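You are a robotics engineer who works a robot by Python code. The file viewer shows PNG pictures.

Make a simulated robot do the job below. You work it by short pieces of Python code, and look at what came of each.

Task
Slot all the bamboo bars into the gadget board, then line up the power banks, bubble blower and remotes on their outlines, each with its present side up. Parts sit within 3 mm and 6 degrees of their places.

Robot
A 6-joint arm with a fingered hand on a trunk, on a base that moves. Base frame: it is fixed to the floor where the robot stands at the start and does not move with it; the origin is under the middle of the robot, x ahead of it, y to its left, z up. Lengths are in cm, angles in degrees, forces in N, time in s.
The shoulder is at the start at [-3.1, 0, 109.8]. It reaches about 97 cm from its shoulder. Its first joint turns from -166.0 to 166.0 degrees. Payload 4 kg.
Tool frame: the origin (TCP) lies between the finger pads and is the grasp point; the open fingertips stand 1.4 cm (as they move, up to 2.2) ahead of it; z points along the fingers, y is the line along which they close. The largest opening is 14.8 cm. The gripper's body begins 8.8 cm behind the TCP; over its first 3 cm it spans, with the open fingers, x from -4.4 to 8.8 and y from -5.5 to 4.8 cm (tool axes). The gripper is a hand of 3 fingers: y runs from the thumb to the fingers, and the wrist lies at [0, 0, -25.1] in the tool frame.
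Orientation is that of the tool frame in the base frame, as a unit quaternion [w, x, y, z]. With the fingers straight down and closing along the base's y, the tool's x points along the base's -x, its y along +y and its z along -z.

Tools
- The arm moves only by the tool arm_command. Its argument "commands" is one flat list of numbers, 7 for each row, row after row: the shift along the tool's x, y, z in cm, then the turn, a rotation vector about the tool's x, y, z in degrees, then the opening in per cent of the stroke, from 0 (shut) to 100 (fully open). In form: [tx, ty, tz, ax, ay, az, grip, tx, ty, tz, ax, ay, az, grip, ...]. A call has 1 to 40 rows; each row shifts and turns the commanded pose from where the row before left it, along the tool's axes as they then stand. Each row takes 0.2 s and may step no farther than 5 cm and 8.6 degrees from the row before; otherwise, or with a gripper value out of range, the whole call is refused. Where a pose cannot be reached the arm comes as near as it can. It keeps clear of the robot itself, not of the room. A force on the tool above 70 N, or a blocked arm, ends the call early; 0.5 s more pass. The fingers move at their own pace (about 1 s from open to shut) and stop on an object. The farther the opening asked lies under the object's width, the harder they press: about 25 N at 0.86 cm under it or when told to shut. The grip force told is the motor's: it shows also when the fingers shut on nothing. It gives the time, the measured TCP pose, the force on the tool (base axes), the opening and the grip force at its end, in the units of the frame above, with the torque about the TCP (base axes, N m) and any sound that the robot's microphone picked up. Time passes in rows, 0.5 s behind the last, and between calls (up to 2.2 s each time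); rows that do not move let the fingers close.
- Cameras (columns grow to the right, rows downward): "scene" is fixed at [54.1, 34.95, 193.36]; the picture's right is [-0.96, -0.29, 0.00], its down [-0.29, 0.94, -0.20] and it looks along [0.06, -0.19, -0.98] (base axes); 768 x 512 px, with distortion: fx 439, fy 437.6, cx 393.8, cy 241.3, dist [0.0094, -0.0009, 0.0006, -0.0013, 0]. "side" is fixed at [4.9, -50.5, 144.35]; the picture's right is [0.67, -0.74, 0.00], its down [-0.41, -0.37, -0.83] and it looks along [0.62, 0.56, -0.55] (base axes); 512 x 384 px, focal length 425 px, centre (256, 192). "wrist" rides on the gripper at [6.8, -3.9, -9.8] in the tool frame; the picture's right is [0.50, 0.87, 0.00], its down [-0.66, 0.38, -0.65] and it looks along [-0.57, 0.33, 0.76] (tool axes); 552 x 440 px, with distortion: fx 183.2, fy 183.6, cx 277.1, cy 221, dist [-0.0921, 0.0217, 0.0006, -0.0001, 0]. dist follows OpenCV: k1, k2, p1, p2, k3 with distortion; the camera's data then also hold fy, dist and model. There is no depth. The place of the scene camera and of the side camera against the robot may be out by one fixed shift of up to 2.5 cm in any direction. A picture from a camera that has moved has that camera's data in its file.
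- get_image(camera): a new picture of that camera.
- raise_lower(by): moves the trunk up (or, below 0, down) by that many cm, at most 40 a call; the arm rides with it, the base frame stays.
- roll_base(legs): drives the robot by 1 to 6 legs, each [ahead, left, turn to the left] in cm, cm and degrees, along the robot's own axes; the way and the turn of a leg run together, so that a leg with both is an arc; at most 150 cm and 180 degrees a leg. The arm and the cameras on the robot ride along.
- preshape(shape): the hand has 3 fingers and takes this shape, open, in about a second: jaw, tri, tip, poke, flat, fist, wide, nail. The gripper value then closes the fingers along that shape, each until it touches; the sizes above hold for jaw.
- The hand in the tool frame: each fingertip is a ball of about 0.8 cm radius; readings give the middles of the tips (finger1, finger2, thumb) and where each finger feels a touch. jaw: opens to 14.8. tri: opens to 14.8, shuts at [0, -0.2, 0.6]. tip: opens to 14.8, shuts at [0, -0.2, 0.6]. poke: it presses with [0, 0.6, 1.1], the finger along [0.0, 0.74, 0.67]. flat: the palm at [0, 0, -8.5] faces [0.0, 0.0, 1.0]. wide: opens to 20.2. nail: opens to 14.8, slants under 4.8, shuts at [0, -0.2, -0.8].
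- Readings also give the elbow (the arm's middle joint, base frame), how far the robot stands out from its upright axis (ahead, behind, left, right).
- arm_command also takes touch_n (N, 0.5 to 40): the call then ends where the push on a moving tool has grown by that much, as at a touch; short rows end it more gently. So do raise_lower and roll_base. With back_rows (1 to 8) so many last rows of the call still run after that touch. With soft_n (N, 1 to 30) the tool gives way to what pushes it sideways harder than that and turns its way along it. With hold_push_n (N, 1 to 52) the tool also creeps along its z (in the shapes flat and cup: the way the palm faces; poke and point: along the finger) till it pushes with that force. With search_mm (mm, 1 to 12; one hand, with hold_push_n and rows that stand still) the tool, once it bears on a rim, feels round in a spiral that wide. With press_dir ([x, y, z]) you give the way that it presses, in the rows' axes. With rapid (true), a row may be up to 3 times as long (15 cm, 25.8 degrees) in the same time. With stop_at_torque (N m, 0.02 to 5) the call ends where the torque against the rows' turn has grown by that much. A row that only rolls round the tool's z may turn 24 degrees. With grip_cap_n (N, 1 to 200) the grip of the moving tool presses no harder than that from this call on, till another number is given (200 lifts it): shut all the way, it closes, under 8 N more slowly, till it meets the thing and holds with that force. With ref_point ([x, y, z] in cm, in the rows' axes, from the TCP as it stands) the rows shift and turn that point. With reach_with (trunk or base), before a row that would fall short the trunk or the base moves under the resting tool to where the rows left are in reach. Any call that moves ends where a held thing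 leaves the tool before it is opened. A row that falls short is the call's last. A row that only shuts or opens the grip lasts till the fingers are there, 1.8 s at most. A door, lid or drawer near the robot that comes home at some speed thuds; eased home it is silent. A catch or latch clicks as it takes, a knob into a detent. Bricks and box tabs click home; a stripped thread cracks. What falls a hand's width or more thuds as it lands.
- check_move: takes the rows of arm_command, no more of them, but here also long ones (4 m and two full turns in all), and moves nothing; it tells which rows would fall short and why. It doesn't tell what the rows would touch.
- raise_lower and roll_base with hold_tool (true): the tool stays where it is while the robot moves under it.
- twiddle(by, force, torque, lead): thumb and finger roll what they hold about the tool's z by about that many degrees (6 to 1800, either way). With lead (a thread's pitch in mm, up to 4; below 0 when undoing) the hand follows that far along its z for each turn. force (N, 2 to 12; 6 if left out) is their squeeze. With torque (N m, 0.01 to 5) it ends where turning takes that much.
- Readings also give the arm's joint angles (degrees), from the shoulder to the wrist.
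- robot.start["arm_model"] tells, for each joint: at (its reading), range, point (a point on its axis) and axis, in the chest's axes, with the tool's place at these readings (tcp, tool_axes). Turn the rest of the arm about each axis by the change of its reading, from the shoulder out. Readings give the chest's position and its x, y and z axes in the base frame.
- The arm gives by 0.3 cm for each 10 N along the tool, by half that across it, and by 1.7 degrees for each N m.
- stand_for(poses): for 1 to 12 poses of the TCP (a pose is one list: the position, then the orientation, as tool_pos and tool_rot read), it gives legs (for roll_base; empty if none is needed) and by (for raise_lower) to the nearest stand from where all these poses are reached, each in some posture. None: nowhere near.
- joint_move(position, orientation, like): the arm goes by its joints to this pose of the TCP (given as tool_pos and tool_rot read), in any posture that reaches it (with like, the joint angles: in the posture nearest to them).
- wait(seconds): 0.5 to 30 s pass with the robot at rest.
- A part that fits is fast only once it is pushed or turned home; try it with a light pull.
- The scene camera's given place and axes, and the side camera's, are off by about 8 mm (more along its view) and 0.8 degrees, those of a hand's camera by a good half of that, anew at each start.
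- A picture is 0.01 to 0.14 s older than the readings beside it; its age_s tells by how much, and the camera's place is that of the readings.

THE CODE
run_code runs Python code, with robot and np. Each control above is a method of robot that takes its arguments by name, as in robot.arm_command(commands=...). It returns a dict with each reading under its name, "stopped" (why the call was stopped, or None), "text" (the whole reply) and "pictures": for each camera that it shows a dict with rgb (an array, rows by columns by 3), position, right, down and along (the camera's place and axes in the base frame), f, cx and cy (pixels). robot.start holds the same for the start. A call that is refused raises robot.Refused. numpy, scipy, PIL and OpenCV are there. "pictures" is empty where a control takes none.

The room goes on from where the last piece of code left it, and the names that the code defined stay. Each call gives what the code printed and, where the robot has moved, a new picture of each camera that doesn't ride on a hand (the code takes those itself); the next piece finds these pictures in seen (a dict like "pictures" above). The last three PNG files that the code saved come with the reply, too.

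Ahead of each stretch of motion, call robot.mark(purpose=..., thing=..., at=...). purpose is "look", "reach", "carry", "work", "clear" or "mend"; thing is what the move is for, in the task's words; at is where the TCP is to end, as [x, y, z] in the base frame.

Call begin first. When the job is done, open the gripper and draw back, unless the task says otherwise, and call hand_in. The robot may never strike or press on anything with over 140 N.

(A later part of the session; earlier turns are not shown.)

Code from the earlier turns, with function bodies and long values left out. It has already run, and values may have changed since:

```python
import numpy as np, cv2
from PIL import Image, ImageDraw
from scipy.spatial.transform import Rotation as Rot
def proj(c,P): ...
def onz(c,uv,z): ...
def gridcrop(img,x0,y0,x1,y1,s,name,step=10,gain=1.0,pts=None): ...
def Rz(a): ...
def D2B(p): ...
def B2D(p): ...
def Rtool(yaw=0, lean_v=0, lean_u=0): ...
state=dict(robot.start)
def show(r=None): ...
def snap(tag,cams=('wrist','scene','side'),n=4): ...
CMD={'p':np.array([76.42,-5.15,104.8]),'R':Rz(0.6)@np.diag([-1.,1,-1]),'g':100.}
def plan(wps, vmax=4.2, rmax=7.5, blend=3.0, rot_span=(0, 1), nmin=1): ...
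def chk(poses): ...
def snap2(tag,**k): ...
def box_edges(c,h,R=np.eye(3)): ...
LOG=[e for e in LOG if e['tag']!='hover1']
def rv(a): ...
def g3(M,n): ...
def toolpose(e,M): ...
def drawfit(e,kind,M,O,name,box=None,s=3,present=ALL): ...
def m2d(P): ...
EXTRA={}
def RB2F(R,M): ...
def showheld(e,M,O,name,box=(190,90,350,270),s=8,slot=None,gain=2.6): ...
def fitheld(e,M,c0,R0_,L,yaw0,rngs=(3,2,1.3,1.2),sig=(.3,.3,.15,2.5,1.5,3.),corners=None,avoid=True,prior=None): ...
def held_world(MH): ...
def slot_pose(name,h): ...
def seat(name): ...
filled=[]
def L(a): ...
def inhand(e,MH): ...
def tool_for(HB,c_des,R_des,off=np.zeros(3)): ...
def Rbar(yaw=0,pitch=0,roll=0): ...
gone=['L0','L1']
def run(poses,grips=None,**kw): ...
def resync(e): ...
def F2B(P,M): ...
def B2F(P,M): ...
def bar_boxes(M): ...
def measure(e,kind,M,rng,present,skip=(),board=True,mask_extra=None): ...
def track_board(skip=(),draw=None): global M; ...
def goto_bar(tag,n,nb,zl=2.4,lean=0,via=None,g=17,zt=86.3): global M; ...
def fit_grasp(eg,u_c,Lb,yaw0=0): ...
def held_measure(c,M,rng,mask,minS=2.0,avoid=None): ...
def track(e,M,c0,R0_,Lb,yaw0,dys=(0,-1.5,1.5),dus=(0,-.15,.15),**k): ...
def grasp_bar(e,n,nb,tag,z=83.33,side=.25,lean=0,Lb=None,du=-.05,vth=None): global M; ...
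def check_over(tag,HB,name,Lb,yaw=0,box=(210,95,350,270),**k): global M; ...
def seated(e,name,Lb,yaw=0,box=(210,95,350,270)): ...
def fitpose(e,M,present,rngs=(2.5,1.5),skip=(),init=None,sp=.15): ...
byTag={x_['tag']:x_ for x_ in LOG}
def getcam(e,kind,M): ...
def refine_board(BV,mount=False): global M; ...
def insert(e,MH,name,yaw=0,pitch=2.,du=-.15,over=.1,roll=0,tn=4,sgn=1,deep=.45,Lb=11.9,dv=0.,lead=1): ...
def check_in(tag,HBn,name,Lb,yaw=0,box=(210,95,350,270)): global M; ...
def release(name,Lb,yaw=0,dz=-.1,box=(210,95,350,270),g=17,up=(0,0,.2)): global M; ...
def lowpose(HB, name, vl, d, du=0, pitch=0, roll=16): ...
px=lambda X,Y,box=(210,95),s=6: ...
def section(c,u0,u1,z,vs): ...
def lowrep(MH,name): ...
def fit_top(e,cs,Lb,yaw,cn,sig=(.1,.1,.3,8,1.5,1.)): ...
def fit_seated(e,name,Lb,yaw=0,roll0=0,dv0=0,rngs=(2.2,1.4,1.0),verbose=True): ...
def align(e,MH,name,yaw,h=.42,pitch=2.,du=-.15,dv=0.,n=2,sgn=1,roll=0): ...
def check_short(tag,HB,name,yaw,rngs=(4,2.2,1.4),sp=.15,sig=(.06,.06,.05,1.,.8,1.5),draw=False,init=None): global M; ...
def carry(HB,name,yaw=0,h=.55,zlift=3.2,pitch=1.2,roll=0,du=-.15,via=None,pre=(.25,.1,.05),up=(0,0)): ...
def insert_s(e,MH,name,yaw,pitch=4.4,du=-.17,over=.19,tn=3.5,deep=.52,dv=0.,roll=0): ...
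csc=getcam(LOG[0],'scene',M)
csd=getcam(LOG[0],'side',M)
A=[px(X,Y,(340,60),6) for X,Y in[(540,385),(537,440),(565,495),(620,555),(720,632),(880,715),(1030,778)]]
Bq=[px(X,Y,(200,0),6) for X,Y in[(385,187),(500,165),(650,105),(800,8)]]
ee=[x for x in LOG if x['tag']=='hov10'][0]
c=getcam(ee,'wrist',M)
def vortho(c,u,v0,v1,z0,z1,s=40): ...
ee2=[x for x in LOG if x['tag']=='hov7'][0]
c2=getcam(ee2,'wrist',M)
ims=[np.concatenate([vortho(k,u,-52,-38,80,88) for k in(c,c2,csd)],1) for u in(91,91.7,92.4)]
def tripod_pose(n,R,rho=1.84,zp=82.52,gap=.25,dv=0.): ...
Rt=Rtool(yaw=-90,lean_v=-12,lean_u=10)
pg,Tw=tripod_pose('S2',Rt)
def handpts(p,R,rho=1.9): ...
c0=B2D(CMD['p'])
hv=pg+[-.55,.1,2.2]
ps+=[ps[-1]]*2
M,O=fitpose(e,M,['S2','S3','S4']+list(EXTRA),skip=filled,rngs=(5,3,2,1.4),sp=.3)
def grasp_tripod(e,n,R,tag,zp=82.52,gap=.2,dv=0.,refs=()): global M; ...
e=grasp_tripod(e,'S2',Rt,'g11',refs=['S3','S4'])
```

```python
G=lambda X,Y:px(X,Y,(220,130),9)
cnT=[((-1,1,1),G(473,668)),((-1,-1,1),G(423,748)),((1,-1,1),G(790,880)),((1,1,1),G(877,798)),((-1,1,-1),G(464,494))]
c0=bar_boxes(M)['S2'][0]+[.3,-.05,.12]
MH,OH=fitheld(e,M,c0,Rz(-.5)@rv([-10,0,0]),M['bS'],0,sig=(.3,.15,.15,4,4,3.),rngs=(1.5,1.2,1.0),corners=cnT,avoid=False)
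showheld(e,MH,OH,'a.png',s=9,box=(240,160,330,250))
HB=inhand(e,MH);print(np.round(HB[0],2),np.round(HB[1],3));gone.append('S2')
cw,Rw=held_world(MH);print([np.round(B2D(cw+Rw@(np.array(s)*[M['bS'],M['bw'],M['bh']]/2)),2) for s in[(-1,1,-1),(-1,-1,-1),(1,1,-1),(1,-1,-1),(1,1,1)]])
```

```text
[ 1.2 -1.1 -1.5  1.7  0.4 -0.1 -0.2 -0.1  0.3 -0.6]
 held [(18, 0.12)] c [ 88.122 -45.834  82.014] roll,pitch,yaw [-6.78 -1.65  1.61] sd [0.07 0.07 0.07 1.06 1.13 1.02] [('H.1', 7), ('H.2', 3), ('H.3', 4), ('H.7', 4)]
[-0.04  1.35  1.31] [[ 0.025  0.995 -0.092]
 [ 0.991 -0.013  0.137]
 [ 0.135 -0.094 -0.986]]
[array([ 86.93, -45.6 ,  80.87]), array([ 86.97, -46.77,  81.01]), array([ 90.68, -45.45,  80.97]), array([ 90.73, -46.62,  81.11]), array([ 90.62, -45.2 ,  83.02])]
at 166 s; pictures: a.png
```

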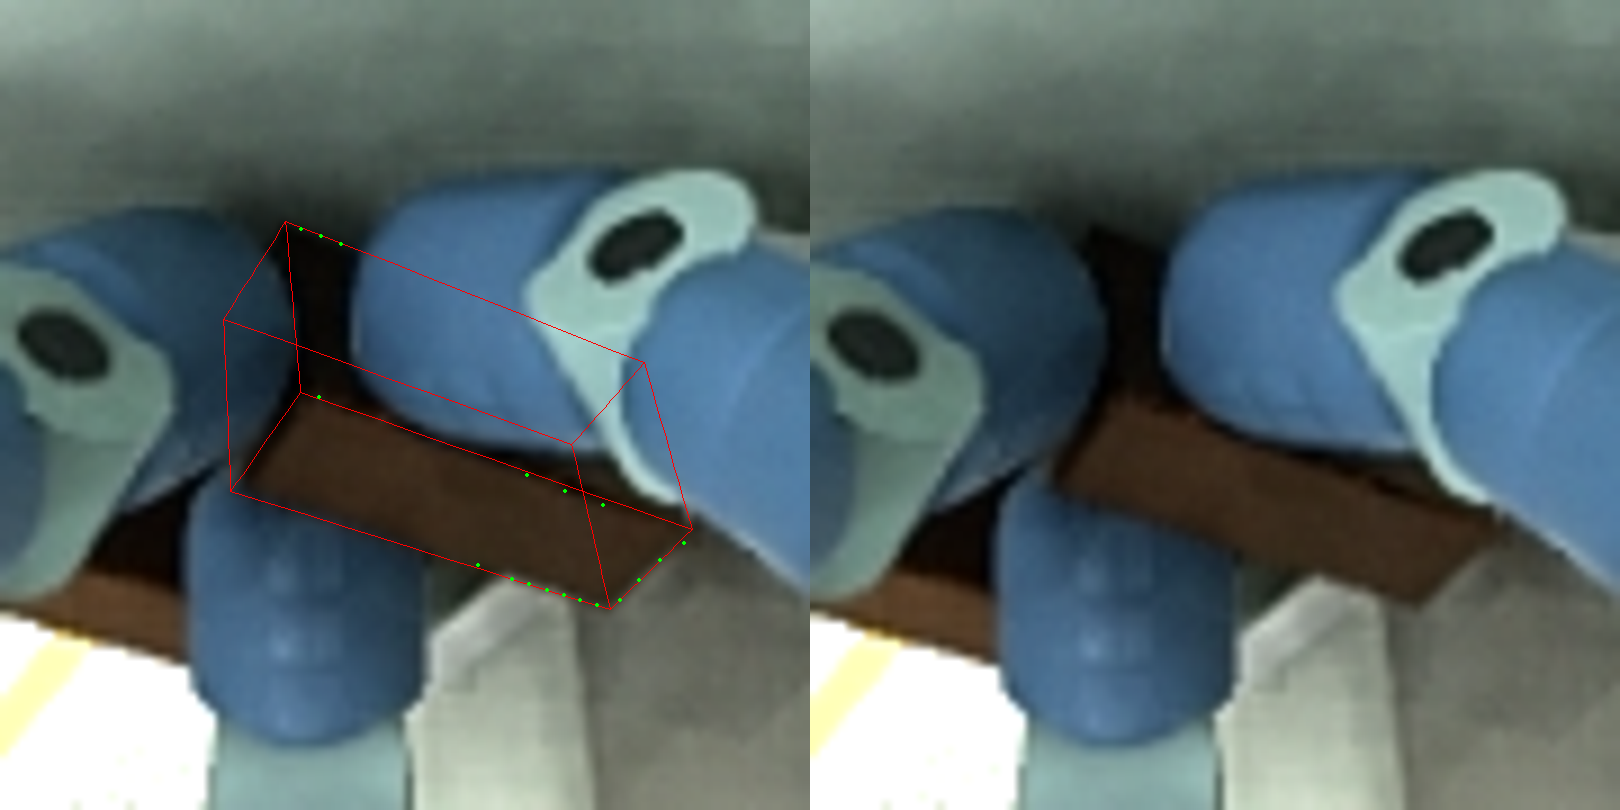

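```python
r=carry(HB,'f3',yaw=90,h=.65,pitch=4.5,du=-.12,pre=(.25,.08,.05),up=(-1.1,1.0),zlift=3.0);show();print(r.get('touch'))
e=snap2('overf3',cams=('wrist','side'))
M,O=fitpose(e,M,list(EXTRA),skip=filled+['f3'],rngs=(7,4,2,1.4),sp=.3)
drawfit(e,'wrist',M,O,'c.png',(60,0,500,340),3)
pa,Ra=toolpose(e,M);SB2=(240,160,330,250)
MH=dict(M);MH['HL']=M['bS'];MH['Hyaw0']=90;c_=B2F(pa+Ra@HB[0],M);r_=np.degrees(Rot.from_matrix(Rz(-90)@RB2F(Ra@HB[1],M)).as_rotvec())
for i,a in enumerate('xyz'): MH['H'+a]=c_[i];MH['Hr'+a]=r_[i]
print(np.round(c_-B2F(slot_pose('f3',0),M),2),np.round(r_,1));showheld(e,MH,[],'a.png',s=9,box=SB2)
```

```text
17 every row is in reach
t 169.3 stop None | D [75.24 -1.98 84.63] F [-0.2  0.8 -0.8] M [0.03, 0.0, 0.01] gap 1.13 ff 7.2
   tips [[1.04, 0.63, 0.48], [-1.19, 0.67, 0.5], [-0.05, -1.01, 0.49]] q [-17.9, 24.5, 0.0, 121.7, 1.0, 19.7, -88.8]
[[0.57, 0.73, 0.5], [-0.62, 0.76, 0.49], [-0.02, -0.44, 0.67]]
overf3 cmd [75.18 -2.14 84.74] read [75.24 -1.98 84.63] viacam [75.01 -1.99 84.57] fk [75.09 -2.   84.61] drot [ 0.01 -0.44 -0.47]
 pose overf3 [(444, 0.23)] actual-cmd [-0.105 -0.027 -0.074] rot [-0.09 -0.09 -0.48] sd [0.01 0.04 0.01 0.06 0.01 0.03]
[ 0.16 -0.07  0.62] [-0.1  4.6 -0.5]
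at 169 s; pictures: scene, side, c.png, a.png
```

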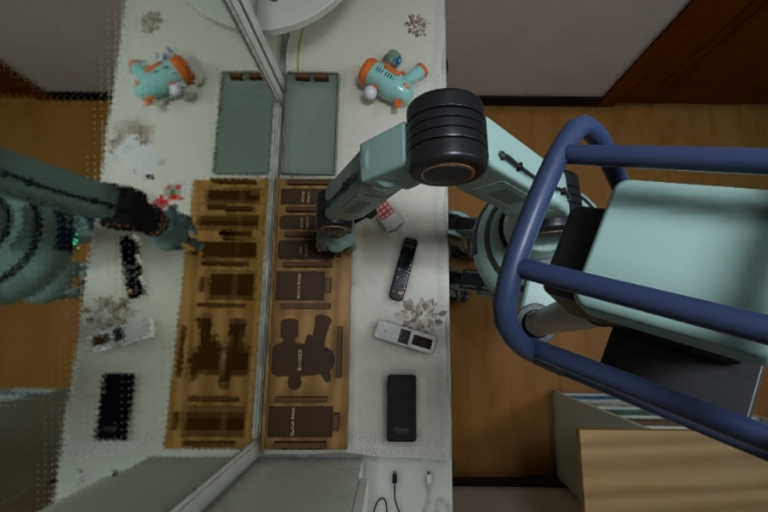

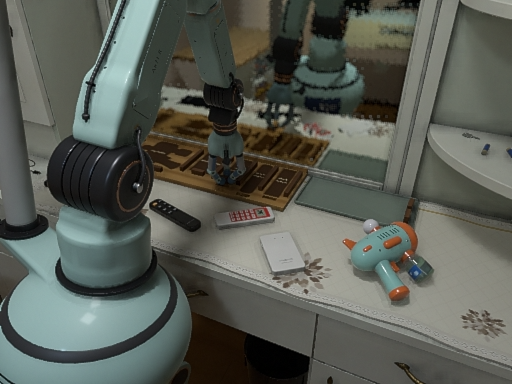

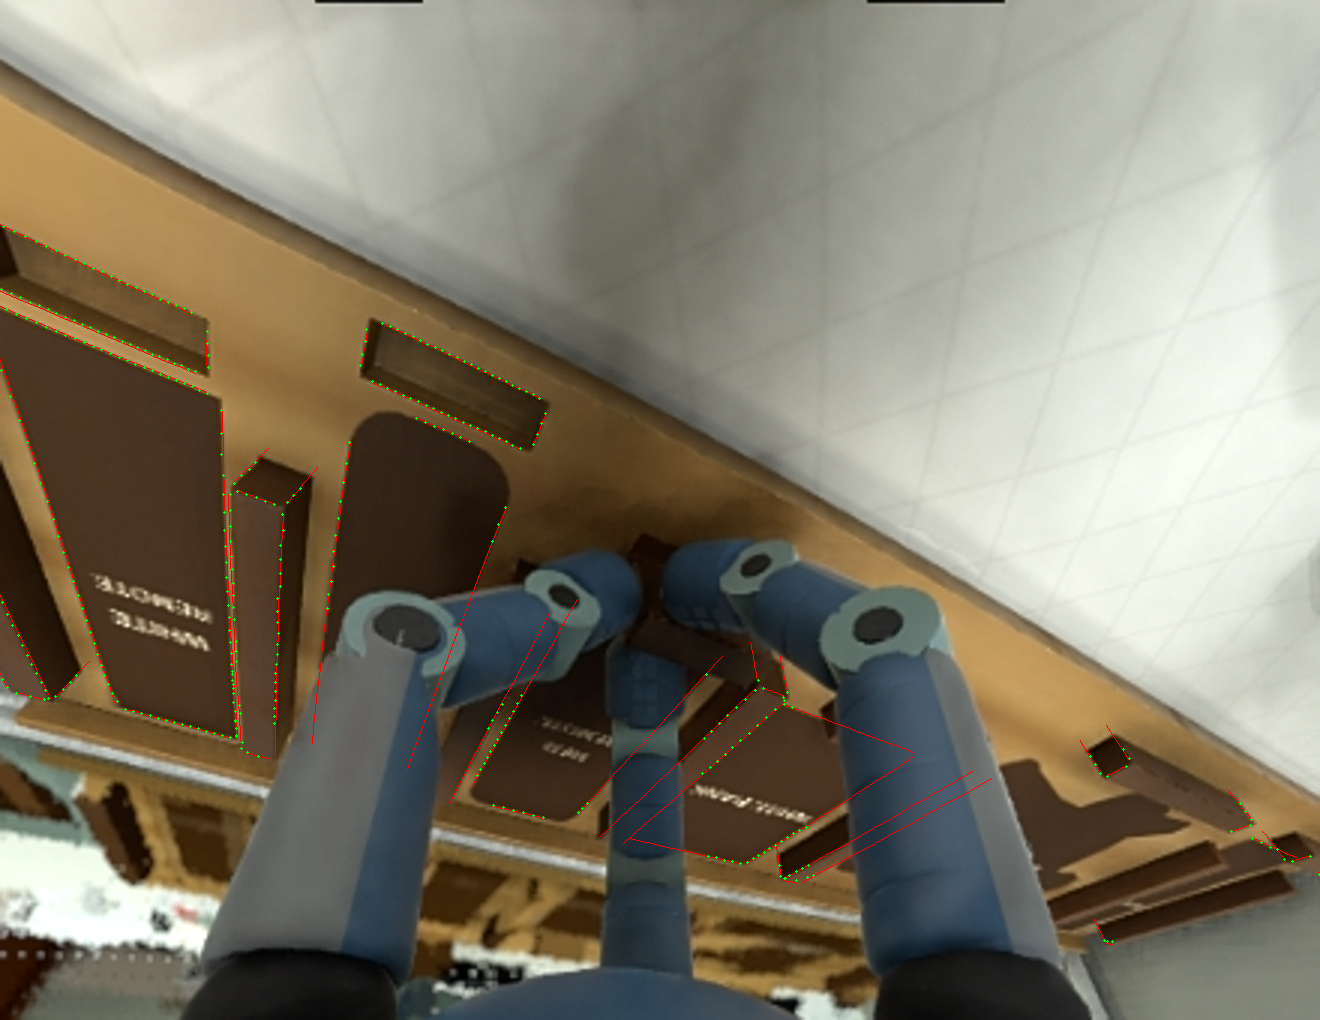

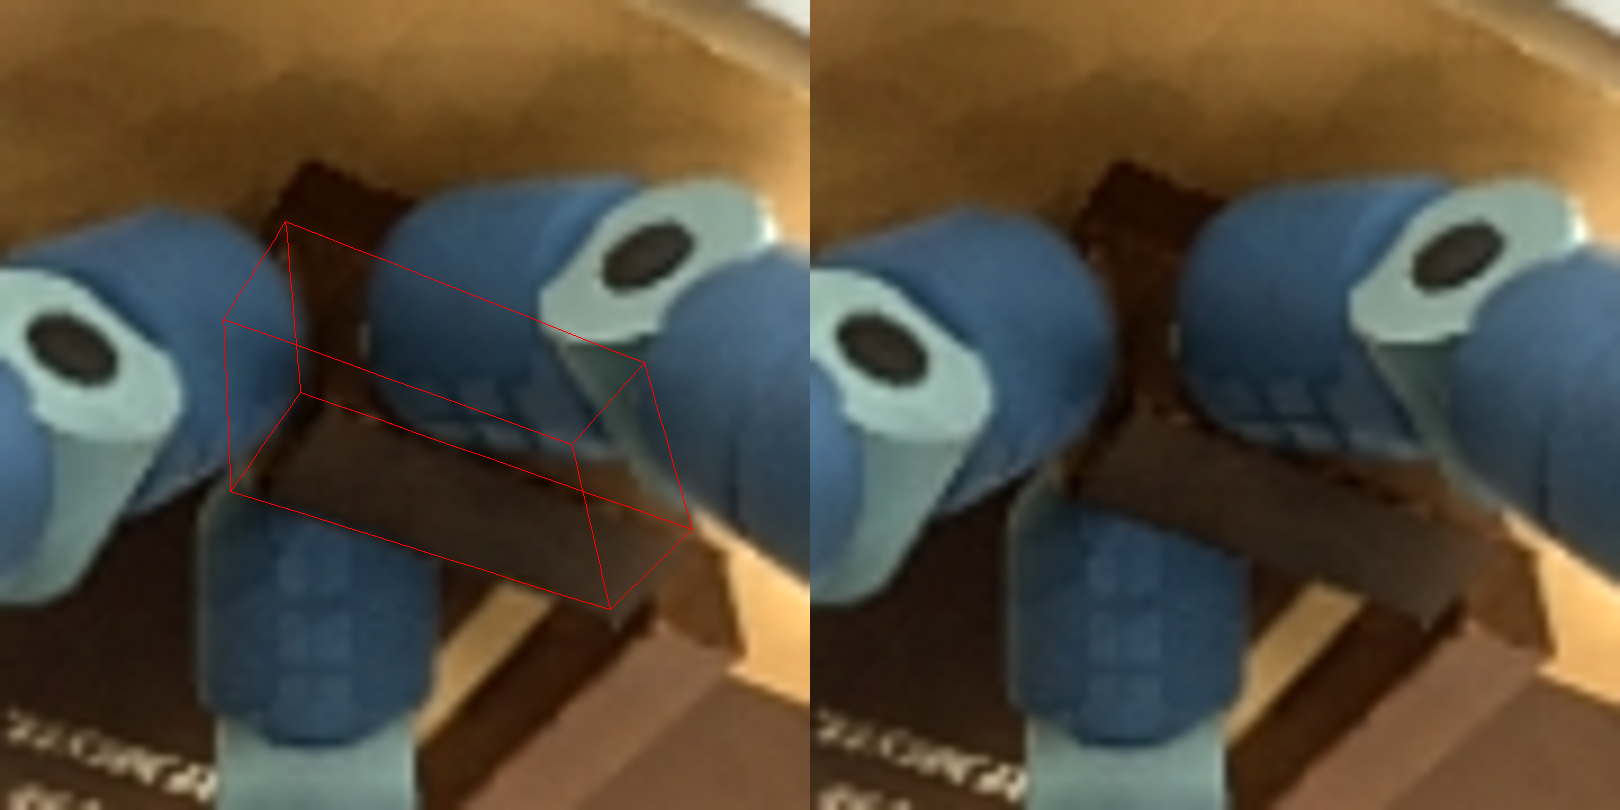

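```python
def enh(e,box,s=12,g=.6,top=70,name='a.png'):
    a=e['wrist']['rgb'];gridcrop(255*np.clip(a/top,0,1)**g,*box,s,name,step=5)
e2=snap('tmp',cams=('wrist',),n=20);LOG.pop();e['wrist']['rgb']=e2['wrist']['rgb']
enh(e,(250,170,330,240),s=16)
ee=[x for x in LOG if x['tag']=='g11'][0];enh(ee,(250,170,330,240),s=16,name='b.png')
```

```text
at 169 s; pictures: a.png, b.png
```

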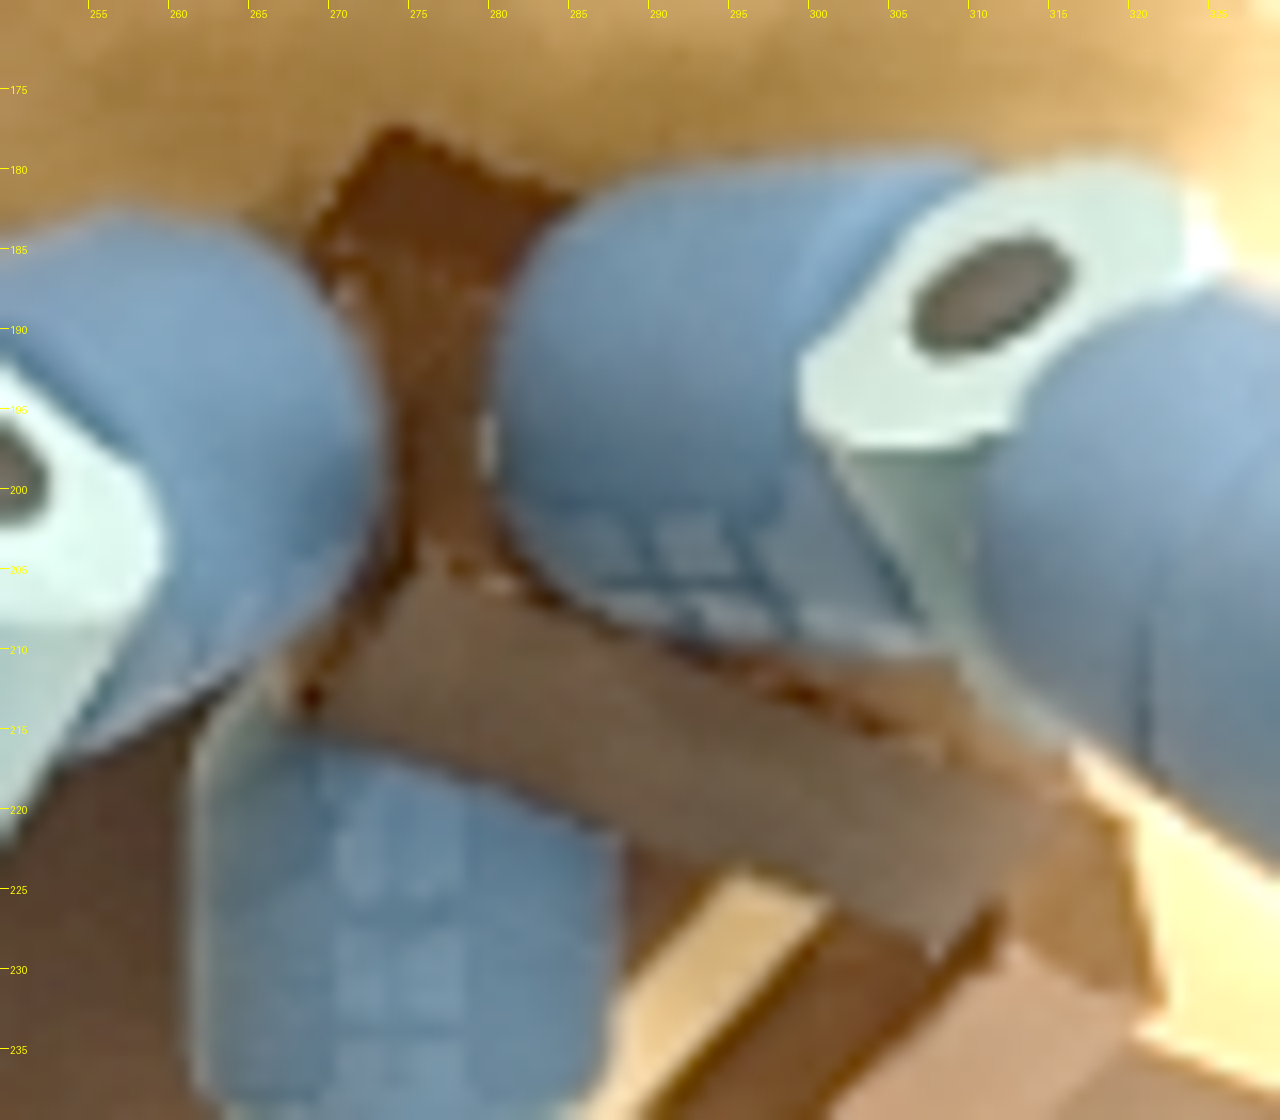

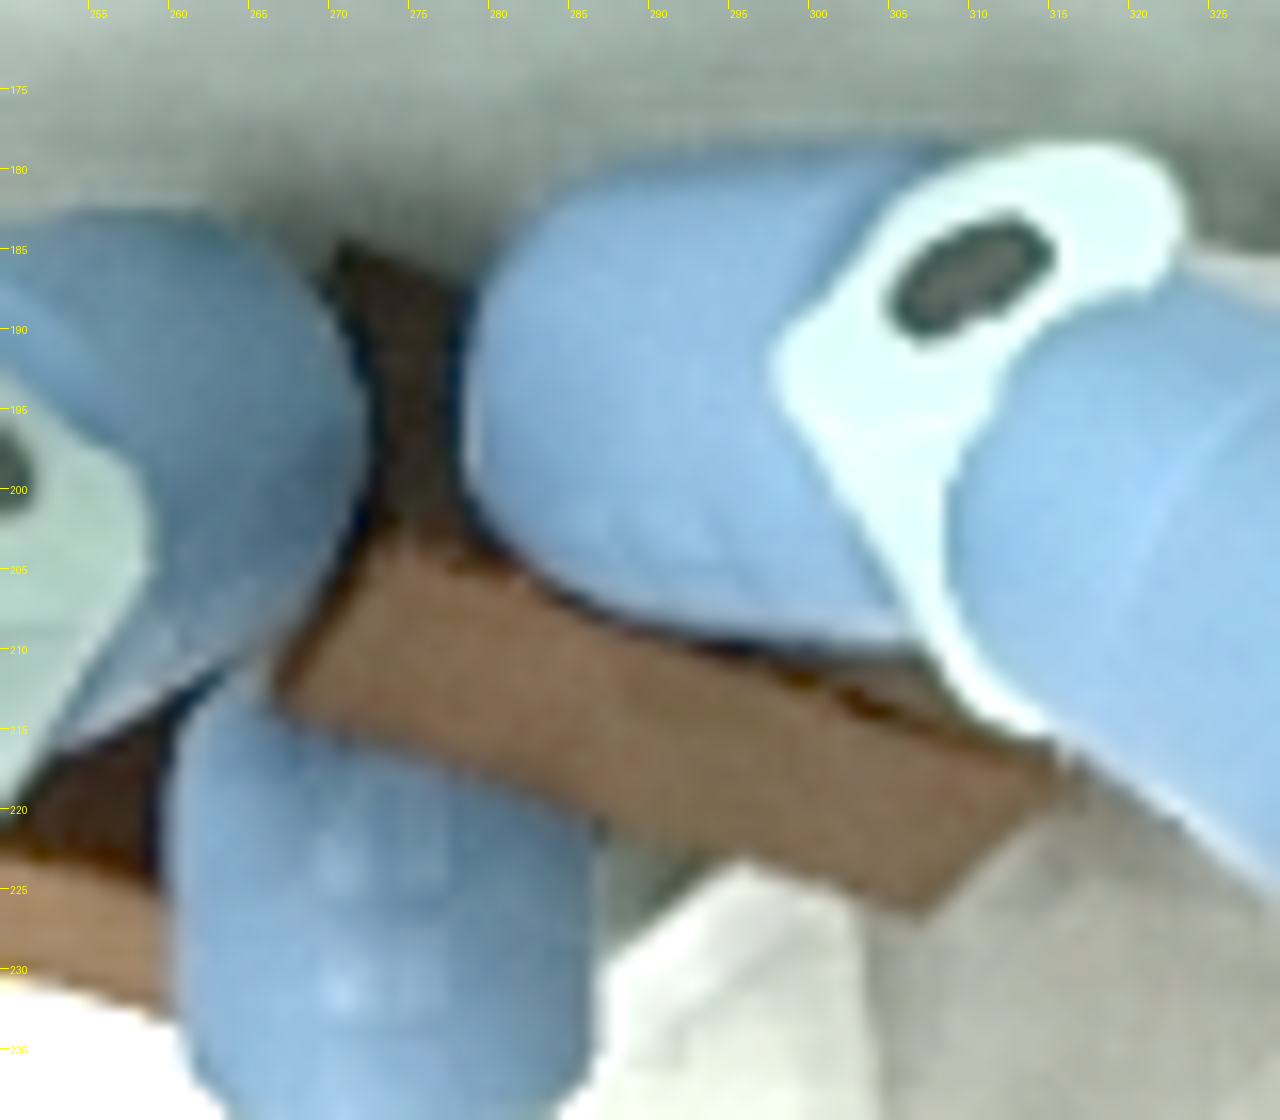

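```python
from scipy.optimize import least_squares
from scipy.ndimage import map_coordinates, gaussian_filter
def edge_pts(img,a,b,n,w,sign,rng=2.0):
    # subpixel edge along segment a-b in channel mix w; sign: +1 if the mix grows toward the left normal
    a=np.array(a,float);b=np.array(b,float);t=(b-a)/np.linalg.norm(b-a);nn=np.array([t[1],-t[0]]);g=gaussian_filter(img@np.array(w,float),.5);s=np.arange(-rng,rng+.01,.05);out=[]
    for p in np.linspace(a,b,n):
        pr=np.mean([map_coordinates(g,[(p+t*k)[1]+s*nn[1],(p+t*k)[0]+s*nn[0]],order=3) for k in(-.7,0,.7)],0);d=sign*np.gradient(pr);i=np.argmax(d)
        if 0<i<len(s)-1: out.append(p+s[i]*nn)
    return np.array(out)
def toolcam(e):
    c=dict(e['wrist']);pa,Ra=toolpose(e,M);w=getcam(e,'wrist',M);c['position']=Ra.T@(np.array(w['position'])-pa)
    for k in('right','down','along'): c[k]=Ra.T@np.array(w[k])
    return c
hb=np.array([M['bS'],M['bw'],M['bh']])/2
def fit_tripod(e,lines,HB0,ch=.04,corners=(),show_=True,sx=.035):
    c=toolcam(e);T=np.array(e['state']['fingertips']);K=np.array([t for t in e['state']['touch'] if t is not None])
    def res(x):
        cc=HB0[0]+x[:3];R=HB0[1]@rv(x[3:]);r=[]
        for s1,s2,P in lines:
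            s1=np.array(s1);s2=np.array(s2);sh=(s1==s2)*ch/2
            q=proj(c,np.array([cc+R@(s1*(hb-sh)),cc+R@(s2*(hb-sh))]));t=(q[1]-q[0])/np.linalg.norm(q[1]-q[0]);r+=list(((P-q[0])@[t[1],-t[0]])/(.25*np.sqrt(len(P))))
        for s,uv in corners: r+=list((proj(c,np.array([cc+R@(np.array(s)*(hb-ch/2))]))[0]-uv)/.7)
        l=(T-cc)@R;r+=[(l[0,1]+l[1,1])/2/sx]
        if len(K)==3: k=(K-cc)@R;r+=[(k[0,1]+k[1,1])/2/sx,(k[2,0]+hb[0])/.08]
        r+=list(x[:3]/[.15,.2,.12])+list(x[3:]/3)
        return np.array(r)
    s=least_squares(res,np.zeros(6));sd=np.sqrt(np.diag(np.linalg.inv(s.jac.T@s.jac)));Hn=(HB0[0]+s.x[:3],HB0[1]@rv(s.x[3:]))
    J=np.zeros(6);J[:3]=Hn[1][:,1];J[3]=np.radians(1)*hb[2];print('c',np.round(Hn[0],3),'rot',np.round(np.degrees(Rot.from_matrix(np.array([[0,1,0],[1,0,0],[0,0,-1.]])@Hn[1]).as_rotvec()),2),'sd',np.round(sd,2),'bottom lateral sd %.3f'%np.sqrt(J@np.linalg.inv(s.jac.T@s.jac)@J),'cost %.1f'%(2*s.cost))
    return Hn
def asMH(e,HB,yaw,Lb=None):
    pa,Ra=toolpose(e,M);MH=dict(M);MH['HL']=Lb or M['bS'];MH['Hyaw0']=yaw;c_=B2F(pa+Ra@HB[0],M);r_=np.degrees(Rot.from_matrix(Rz(-yaw)@RB2F(Ra@HB[1],M)).as_rotvec())
    for i,a in enumerate('xyz'): MH['H'+a]=c_[i];MH['Hr'+a]=r_[i]
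    return MH
def ends(MH,name,yaw):
    c,h,R=bar_boxes(MH)['H'];sp_=B2F(slot_pose(name,0),M)-[0,0,M['bh']/2];print('  rpy',np.round(g3(MH,'Hr'),2))
    for s in(-1,1): print('  end',s,np.round((c+R@(h*[s,0,-1])-sp_)@Rz(yaw)-[s*M['bS']/2,0,0],3))
I0=ee['wrist']['rgb'];I1=e['wrist']['rgb'];TR=((-1,-1,1),(1,-1,1));BL=((-1,1,-1),(1,1,-1));FT=((1,-1,1),(1,1,1));NV=((-1,1,-1),(-1,1,1))
L0=[TR+(np.r_[edge_pts(I0,(270,215),(285,220),8,(-1,0,1),-1),edge_pts(I0,(296,223.5),(305,226.5),5,(1,1,1),-1)],),BL+(edge_pts(I0,(272,184.8),(277,186.8),4,(1,1,1),1),),FT+(edge_pts(I0,(309,225.5),(314,220.5),4,(1,1,1),-1),)]
L1=[TR+(np.r_[edge_pts(I1,(271,215.8),(285,220.8),8,(-1,0,1),-1),edge_pts(I1,(296,224.2),(300,225.8),3,(1,1,1),-1)],),BL+(edge_pts(I1,(273.5,184.8),(278.5,187),4,(1,1,0),-1),),FT+(edge_pts(I1,(309,228.3),(311.5,225.5),3,(1,1,1),1),)]
for l in L0+L1: print(np.round(l[2],1).tolist())
H0=fit_tripod(ee,L0,HB);H1=fit_tripod(e,L1,HB)
pa0,Ra0=toolpose(ee,M);print('lowest in tray',min((pa0+Ra0@(H0[0]+H0[1]@(hb*[a,b,-1])))[2] for a in(-1,1) for b in(-1,1)))
MH=asMH(e,H1,90);ends(MH,'f3',90);showheld(e,MH,[],'a.png',s=9,box=SB2)
c=getcam(e,'wrist',M);print('slot corner',np.round(B2F(onz(c,np.array([273.9,176.6]),M['zb']),M),3),M['fu3']-.65,M['fv3']-M['sS']/2)
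```

```text
[[269.9, 215.4], [272.0, 216.2], [274.2, 216.8], [276.3, 217.4], [278.5, 218.0], [280.7, 218.7], [282.8, 219.5], [284.9, 220.3], [295.9, 223.7], [298.2, 224.4], [300.5, 225.1], [302.7, 225.8], [305.0, 226.5]]
[[272.1, 184.6], [273.7, 185.3], [275.4, 185.9], [277.1, 186.6]]
[[309.1, 225.6], [310.7, 223.9], [312.4, 222.2], [314.2, 220.7]]
[[270.9, 216.2], [272.9, 216.7], [274.9, 217.4], [277.0, 218.0], [279.0, 218.6], [281.1, 219.2], [283.0, 220.0], [285.0, 220.8], [295.9, 224.4], [298.0, 225.1], [300.1, 225.7]]
[[273.5, 184.7], [275.2, 185.4], [276.9, 186.2], [278.4, 187.1]]
[[309.1, 228.4], [310.3, 226.9], [311.5, 225.5]]
c [0.036 1.322 1.181] rot [ 4.4   9.92 -0.85] sd [0.03 0.04 0.04 1.59 1.69 1.59] bottom lateral sd 0.054 cost 4.8
c [0.028 1.441 1.159] rot [6.9  6.4  0.29] sd [0.03 0.05 0.04 1.69 1.71 1.72] bottom lateral sd 0.060 cost 5.8
lowest in tray 81.01074494693626
  rpy [ 1.48  3.13 -1.18]
  end -1 [-0.04  -0.015  0.879]
  end 1 [-0.046 -0.09   0.673]
slot corner [74.212 -2.318 81.791] 74.2372880754741 -2.328265468675247
at 169 s; pictures: a.png
```

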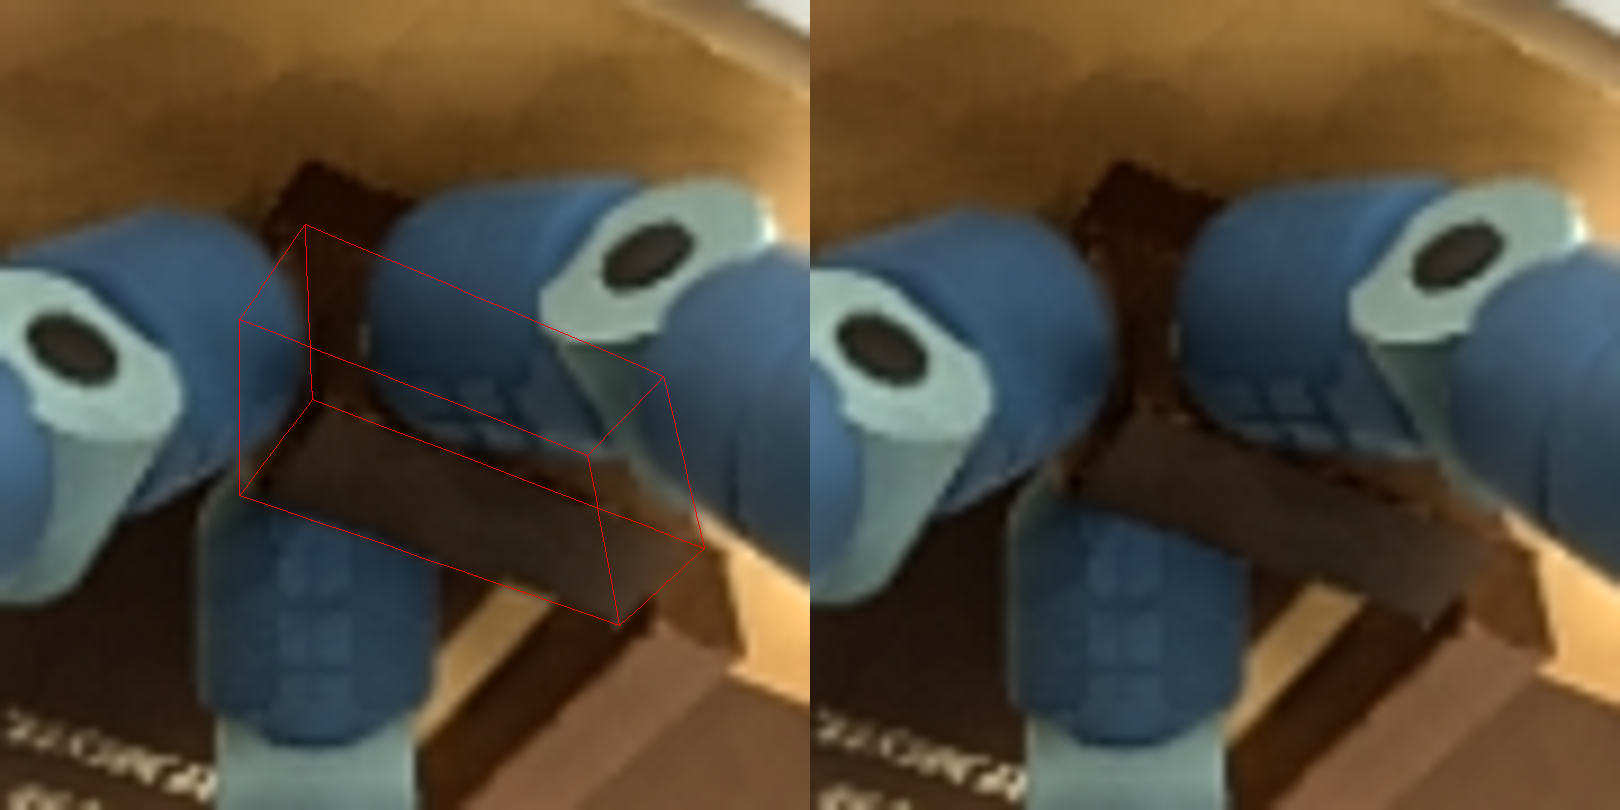

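```python
def lowpose(HB,name,vl,d,du=0,pitch=0,roll=16,yaw=0):
    Rd=Rbar(yaw,pitch,roll);p=slot_pose(name,0)-[0,0,M['bh']/2+d]+Rbar(yaw)@np.array([du,vl,0])
    return tool_for(HB,p-Rd@np.array([0,-M['bw']/2,-M['bh']/2]),Rd)
def lowrep(MH,name,yaw=0,Lb=None):
    Lb=Lb or M['bS'];c,h,R=bar_boxes(MH)['H'];sp=B2F(slot_pose(name,0),M)-[0,0,M['bh']/2];print('  rpy',np.round(g3(MH,'Hr'),2))
    for s in(-1,1): print('  end',s,'low',np.round((c+R@(h*[s,-1,-1])-sp)@Rz(yaw)-[s*Lb/2,0,0],3),'high',np.round((c+R@(h*[s,1,-1])-sp)@Rz(yaw)-[s*Lb/2,0,0],3))
def look_tripod(tag,HB,name,n=10):
    global M
    e=snap2(tag,cams=('wrist',),n=n);byTag[tag]=e
    M,O=fitpose(e,M,list(EXTRA),skip=filled+[name],rngs=(4,2,1.4),sp=.2)
    MH=asMH(e,HB,90);lowrep(MH,name,90);c=getcam(e,'wrist',M);box=(250,170,330,240);s=16;enh(e,box,s=s)
    im=Image.open('a.png');d=ImageDraw.Draw(im);cc,h,R=bar_boxes(MH)['H'];sp_=B2F(slot_pose(name,0),M)-[0,0,M['bh']/2]
    for a,b in box_edges(cc,h,R): d.line([tuple(t) for t in (proj(c,F2B(np.array([a,b]),M))-box[:2]+.5)*s-.5],fill=(255,0,0))
    P=[sp_+Rz(90)@np.array([a*M['sS']/2,b*M['sw']/2,0]) for a,b in((-1,-1),(-1,1),(1,1),(1,-1),(-1,-1))]
    d.line([tuple(t) for t in (proj(c,F2B(np.array(P),M))-box[:2]+.5)*s-.5],fill=(0,255,255));im.save('a.png');return e
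HB=(H1[0]+[-.02,0,.04],H1[1]);resync(e)
W=[(-.5,-.62,-.15,3.8,4.5),(-.44,-.48,-.2,4.4,8),(-.42,-.4,-.22,4.5,9),(-.42,-.4,-.22,4.5,9)]
r=run([lowpose(HB,'f3',*w,yaw=90) for w in W],0,touch_n=3.5);show();print(r.get('touch'))
e=look_tripod('overf3b',HB,'f3')
```

```text
t 170.4 stop None | D [75.27 -2.29 84.33] F [0.2 0.4 0.2] M [-0.02, 0.01, 0.0] gap 1.19 ff 6.7
   tips [[1.04, 0.63, 0.48], [-1.19, 0.67, 0.5], [-0.05, -1.01, 0.49]] q [-18.5, 27.6, 0.0, 115.1, -2.2, 30.5, -86.0]
[[0.69, 0.72, 0.42], [-0.61, 0.74, 0.51], [0.0, -0.31, 0.6]]
overf3b cmd [75.13 -2.29 84.45] read [75.27 -2.29 84.33] viacam [75.2  -2.13 84.23] fk [75.25 -2.12 84.35] drot [-0.07 -0.5   0.32]
 pose overf3b [(474, 0.23)] actual-cmd [ 0.019 -0.039 -0.06 ] rot [-0.25 -0.15  0.21] sd [0.01 0.04 0.01 0.06 0.01 0.02]
  rpy [ 8.84  4.75 -0.17]
  end -1 low [-0.261 -0.446  0.491] high [-0.25   0.726  0.673]
  end 1 low [-0.274 -0.433  0.18 ] high [-0.263  0.739  0.361]
at 170 s; pictures: scene, side, a.png
```

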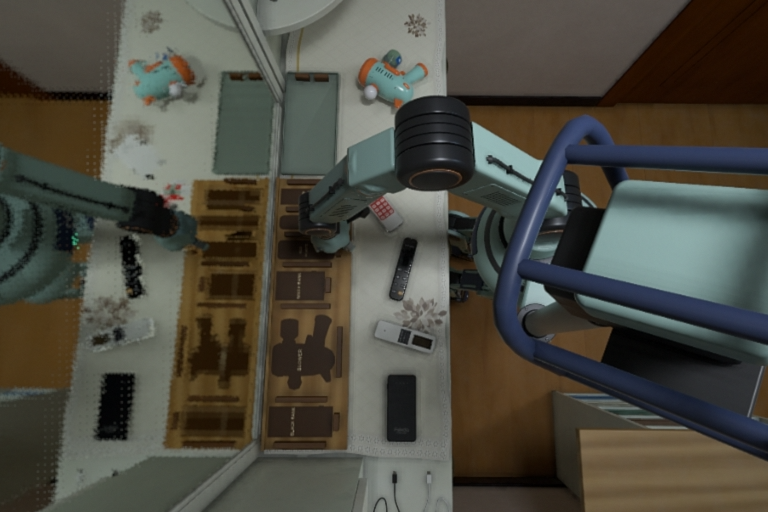

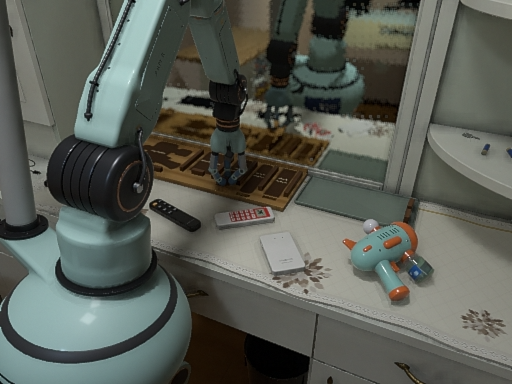

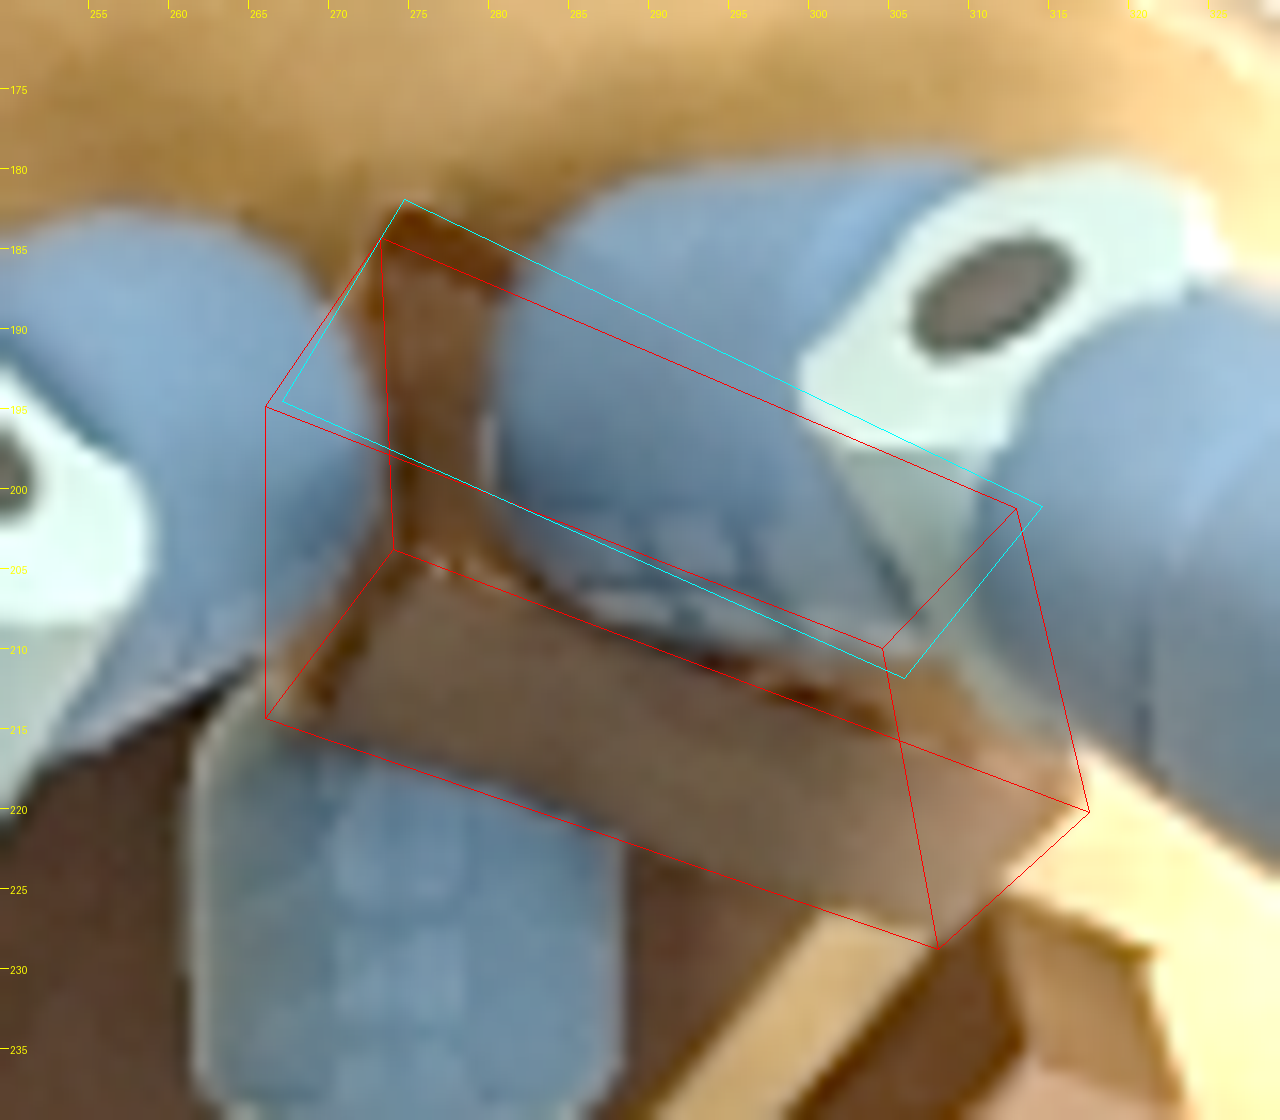

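```python
def insert_corner(e,HB,name,yaw=90,tn=4):
    resync(e)
    W=[(-.43,-.17,-.22,4.5,9),(-.44,-.03,-.2,4.5,9),(-.54,-.02,-.06,4.5,9),(-.62,0,.06,4.5,9),(-.63,.14,.06,4.2,8.5),(-.62,.3,.05,3.6,7),(-.61,.45,.04,2.8,5),(-.6,.54,.03,2.2,3.5)]
    ps=[lowpose(HB,name,*w,yaw=yaw) for w in W]
    robot.mark(purpose='carry',thing='bamboo bar',at=L(ps[-1][0]))
    r=run(ps,0,touch_n=tn);show();print(r.get('touch'));return r
r=insert_corner(e,HB,'f3')
e=look_tripod('inf3',HB,'f3')
```

```text
t 172.5 stop None | D [75.23 -2.09 83.4 ] F [-2.2  0.3  0.2] M [0.01, 0.04, 0.0] gap 1.13 ff 6.8
   tips [[1.22, 0.76, 0.52], [-1.08, 0.68, 0.42], [-0.05, -1.01, 0.49]] q [-17.1, 27.0, 0.0, 119.5, 4.4, 21.6, -93.4]
[[0.72, 0.71, 0.53], [-0.6, 0.69, 0.56], [-0.01, -0.4, 0.54]]
inf3 cmd [75.11 -2.13 83.41] read [75.23 -2.09 83.4 ] viacam [75.08 -2.06 83.42] fk [75.27 -2.03 83.39] drot [ 0.06  0.   -0.22]
 pose inf3 [(450, 0.25)] actual-cmd [-0.023 -0.118  0.023] rot [ 0.01  0.22 -0.26] sd [0.01 0.04 0.01 0.06 0.01 0.03]
  rpy [ 3.72  2.18 -0.32]
  end -1 low [-0.089 -0.566 -0.447] high [-0.081  0.618 -0.37 ]
  end 1 low [-0.092 -0.582 -0.591] high [-0.084  0.601 -0.514]
at 173 s; pictures: scene, side, a.png
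```

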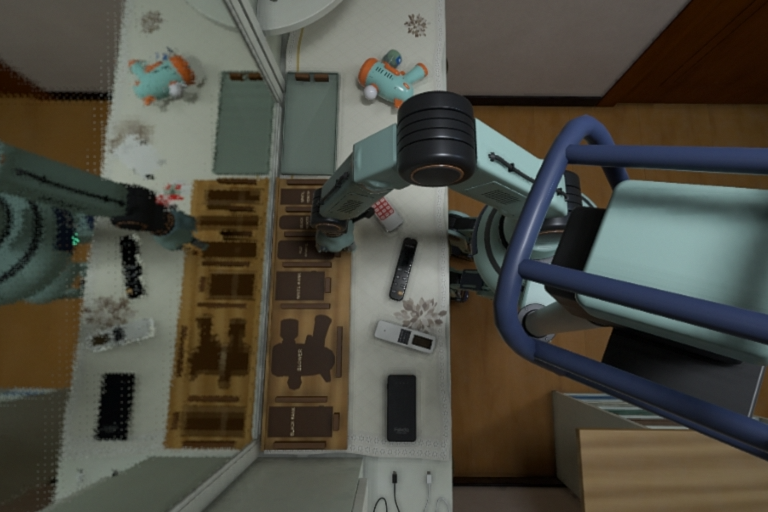

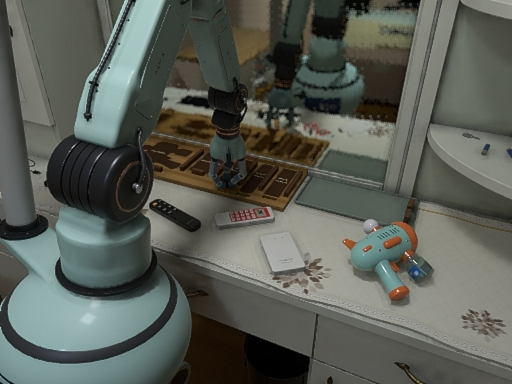

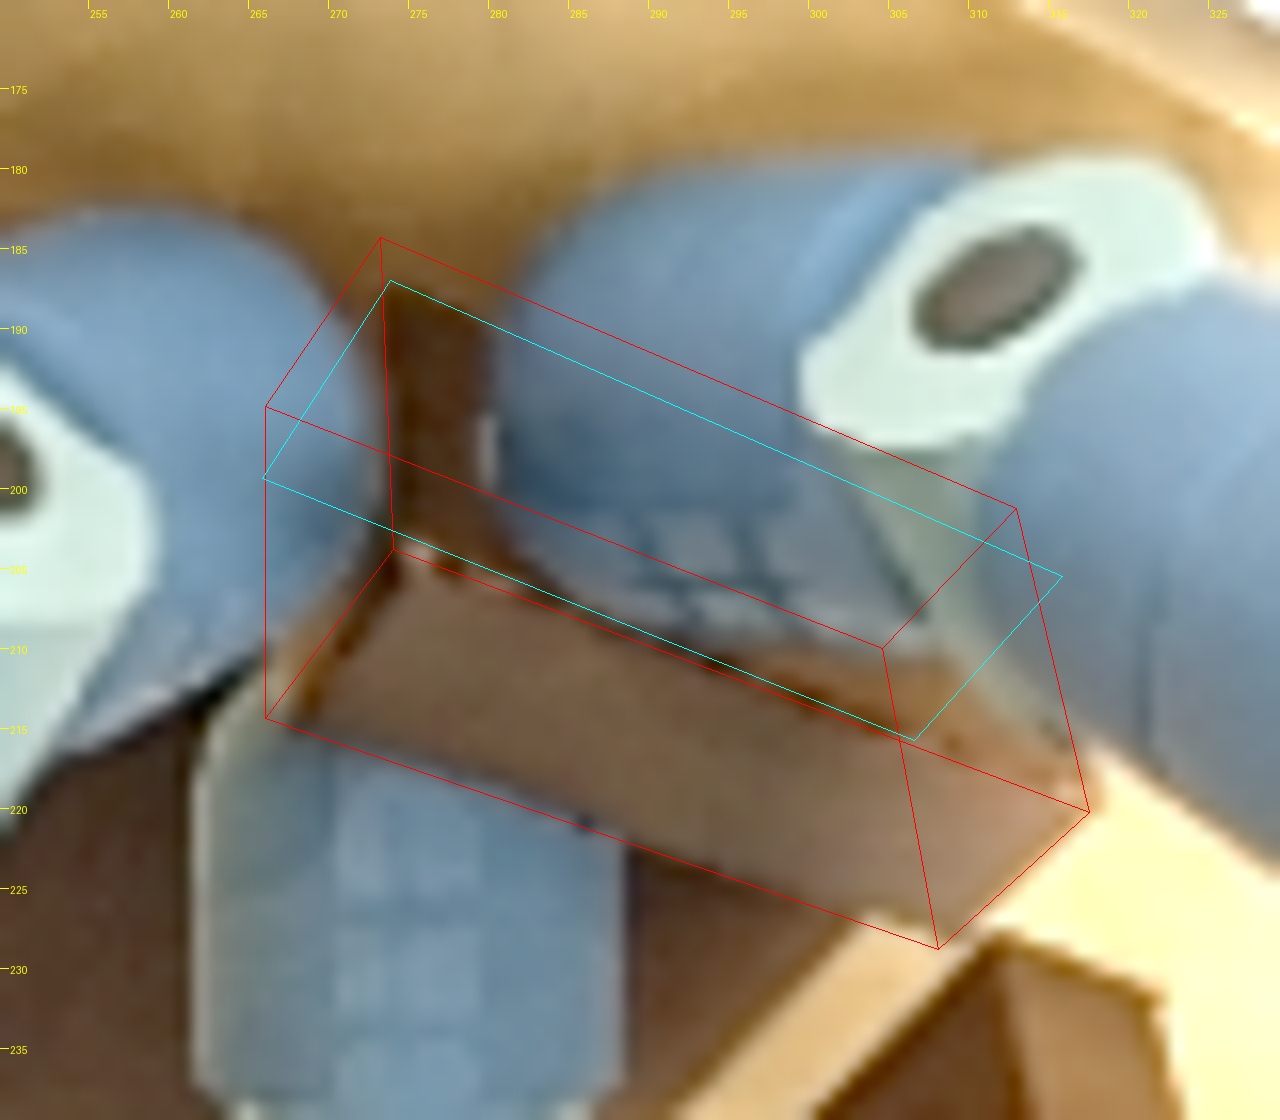

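```python
e,ok=release('f3',M['bS'],yaw=90,dz=0,box=SB2,g=14)
M2,O2=fit_seated(e,'f3',M['bS'],yaw=90)
B=bar_boxes(M)
for n,lv,lu in[('S3',-10,4),('S4',-13,7)]:
    R_=Rtool(yaw=-90,lean_v=lv,lean_u=lu);pg,Tw=tripod_pose(n,R_);print(n,np.round(pg,2),np.round(Tw+pg,2).tolist(),handpts(pg,R_))
```

```text
t 174.2 stop None | D [75.17 -2.19 83.59] F [ 0.  -0.6 -0.1] M [-0.02, -0.01, 0.0] gap 1.91 ff 0.1
   tips [[1.53, 0.91, 0.61], [-1.54, 0.85, 0.57], [0.02, -1.75, 0.59]] q [-17.1, 26.8, 0.0, 119.5, 4.2, 21.7, -93.2]
relf375 cmd [75.11 -2.13 83.61] read [75.17 -2.19 83.59] viacam [75.12 -2.08 83.53] fk [75.32 -2.07 83.54] drot [ 0.06  0.   -0.22]
 pose relf375 [(450, 0.24)] actual-cmd [-0.255 -0.178 -0.069] rot [-0.02  0.17 -0.57] sd [0.01 0.04 0.01 0.06 0.01 0.03]
  seated top edges {'H.1': (8, 0.49), 'H.3': (9, 0.31), 'H.7': (4, 0.17)}
f3 [(33, 0.37)] off [-0.064 -0.054  0.067] rpy [ 0.53 -0.2   0.18] sd [0.06 1.8  0.04 0.8  0.06 0.52] [('H.1', 13), ('H.3', 9), ('H.7', 4), ('H.8', 3), ('H.11', 4)]
S3 [ 80.36 -48.56  83.05] [[81.32, -47.09, 82.24], [81.32, -50.23, 82.8], [78.57, -48.69, 82.33]] {'f1': [82.6, -43.8, 85.6], 'f2': [82.6, -52.2, 87.1], 'th': [75.3, -48.1, 85.9], 'palm+y': [84.6, -47.0, 91.7], 'w15': [79.2, -45.8, 98.8], 'wrist': [78.6, -44.2, 107.7], 'cam': [75.8, -40.2, 91.2]}
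S4 [ 85.52 -48.54  82.99] [[86.5, -47.09, 82.16], [86.5, -50.2, 82.88], [83.77, -48.72, 82.19]] {'f1': [87.6, -43.6, 85.4], 'f2': [87.6, -51.9, 87.3], 'th': [80.3, -48.0, 85.5], 'palm+y': [89.2, -46.5, 91.8], 'w15': [83.6, -45.0, 98.5], 'wrist': [82.5, -42.9, 107.3], 'cam': [80.5, -39.8, 90.5]}
at 174 s; pictures: scene, side, a.png
```

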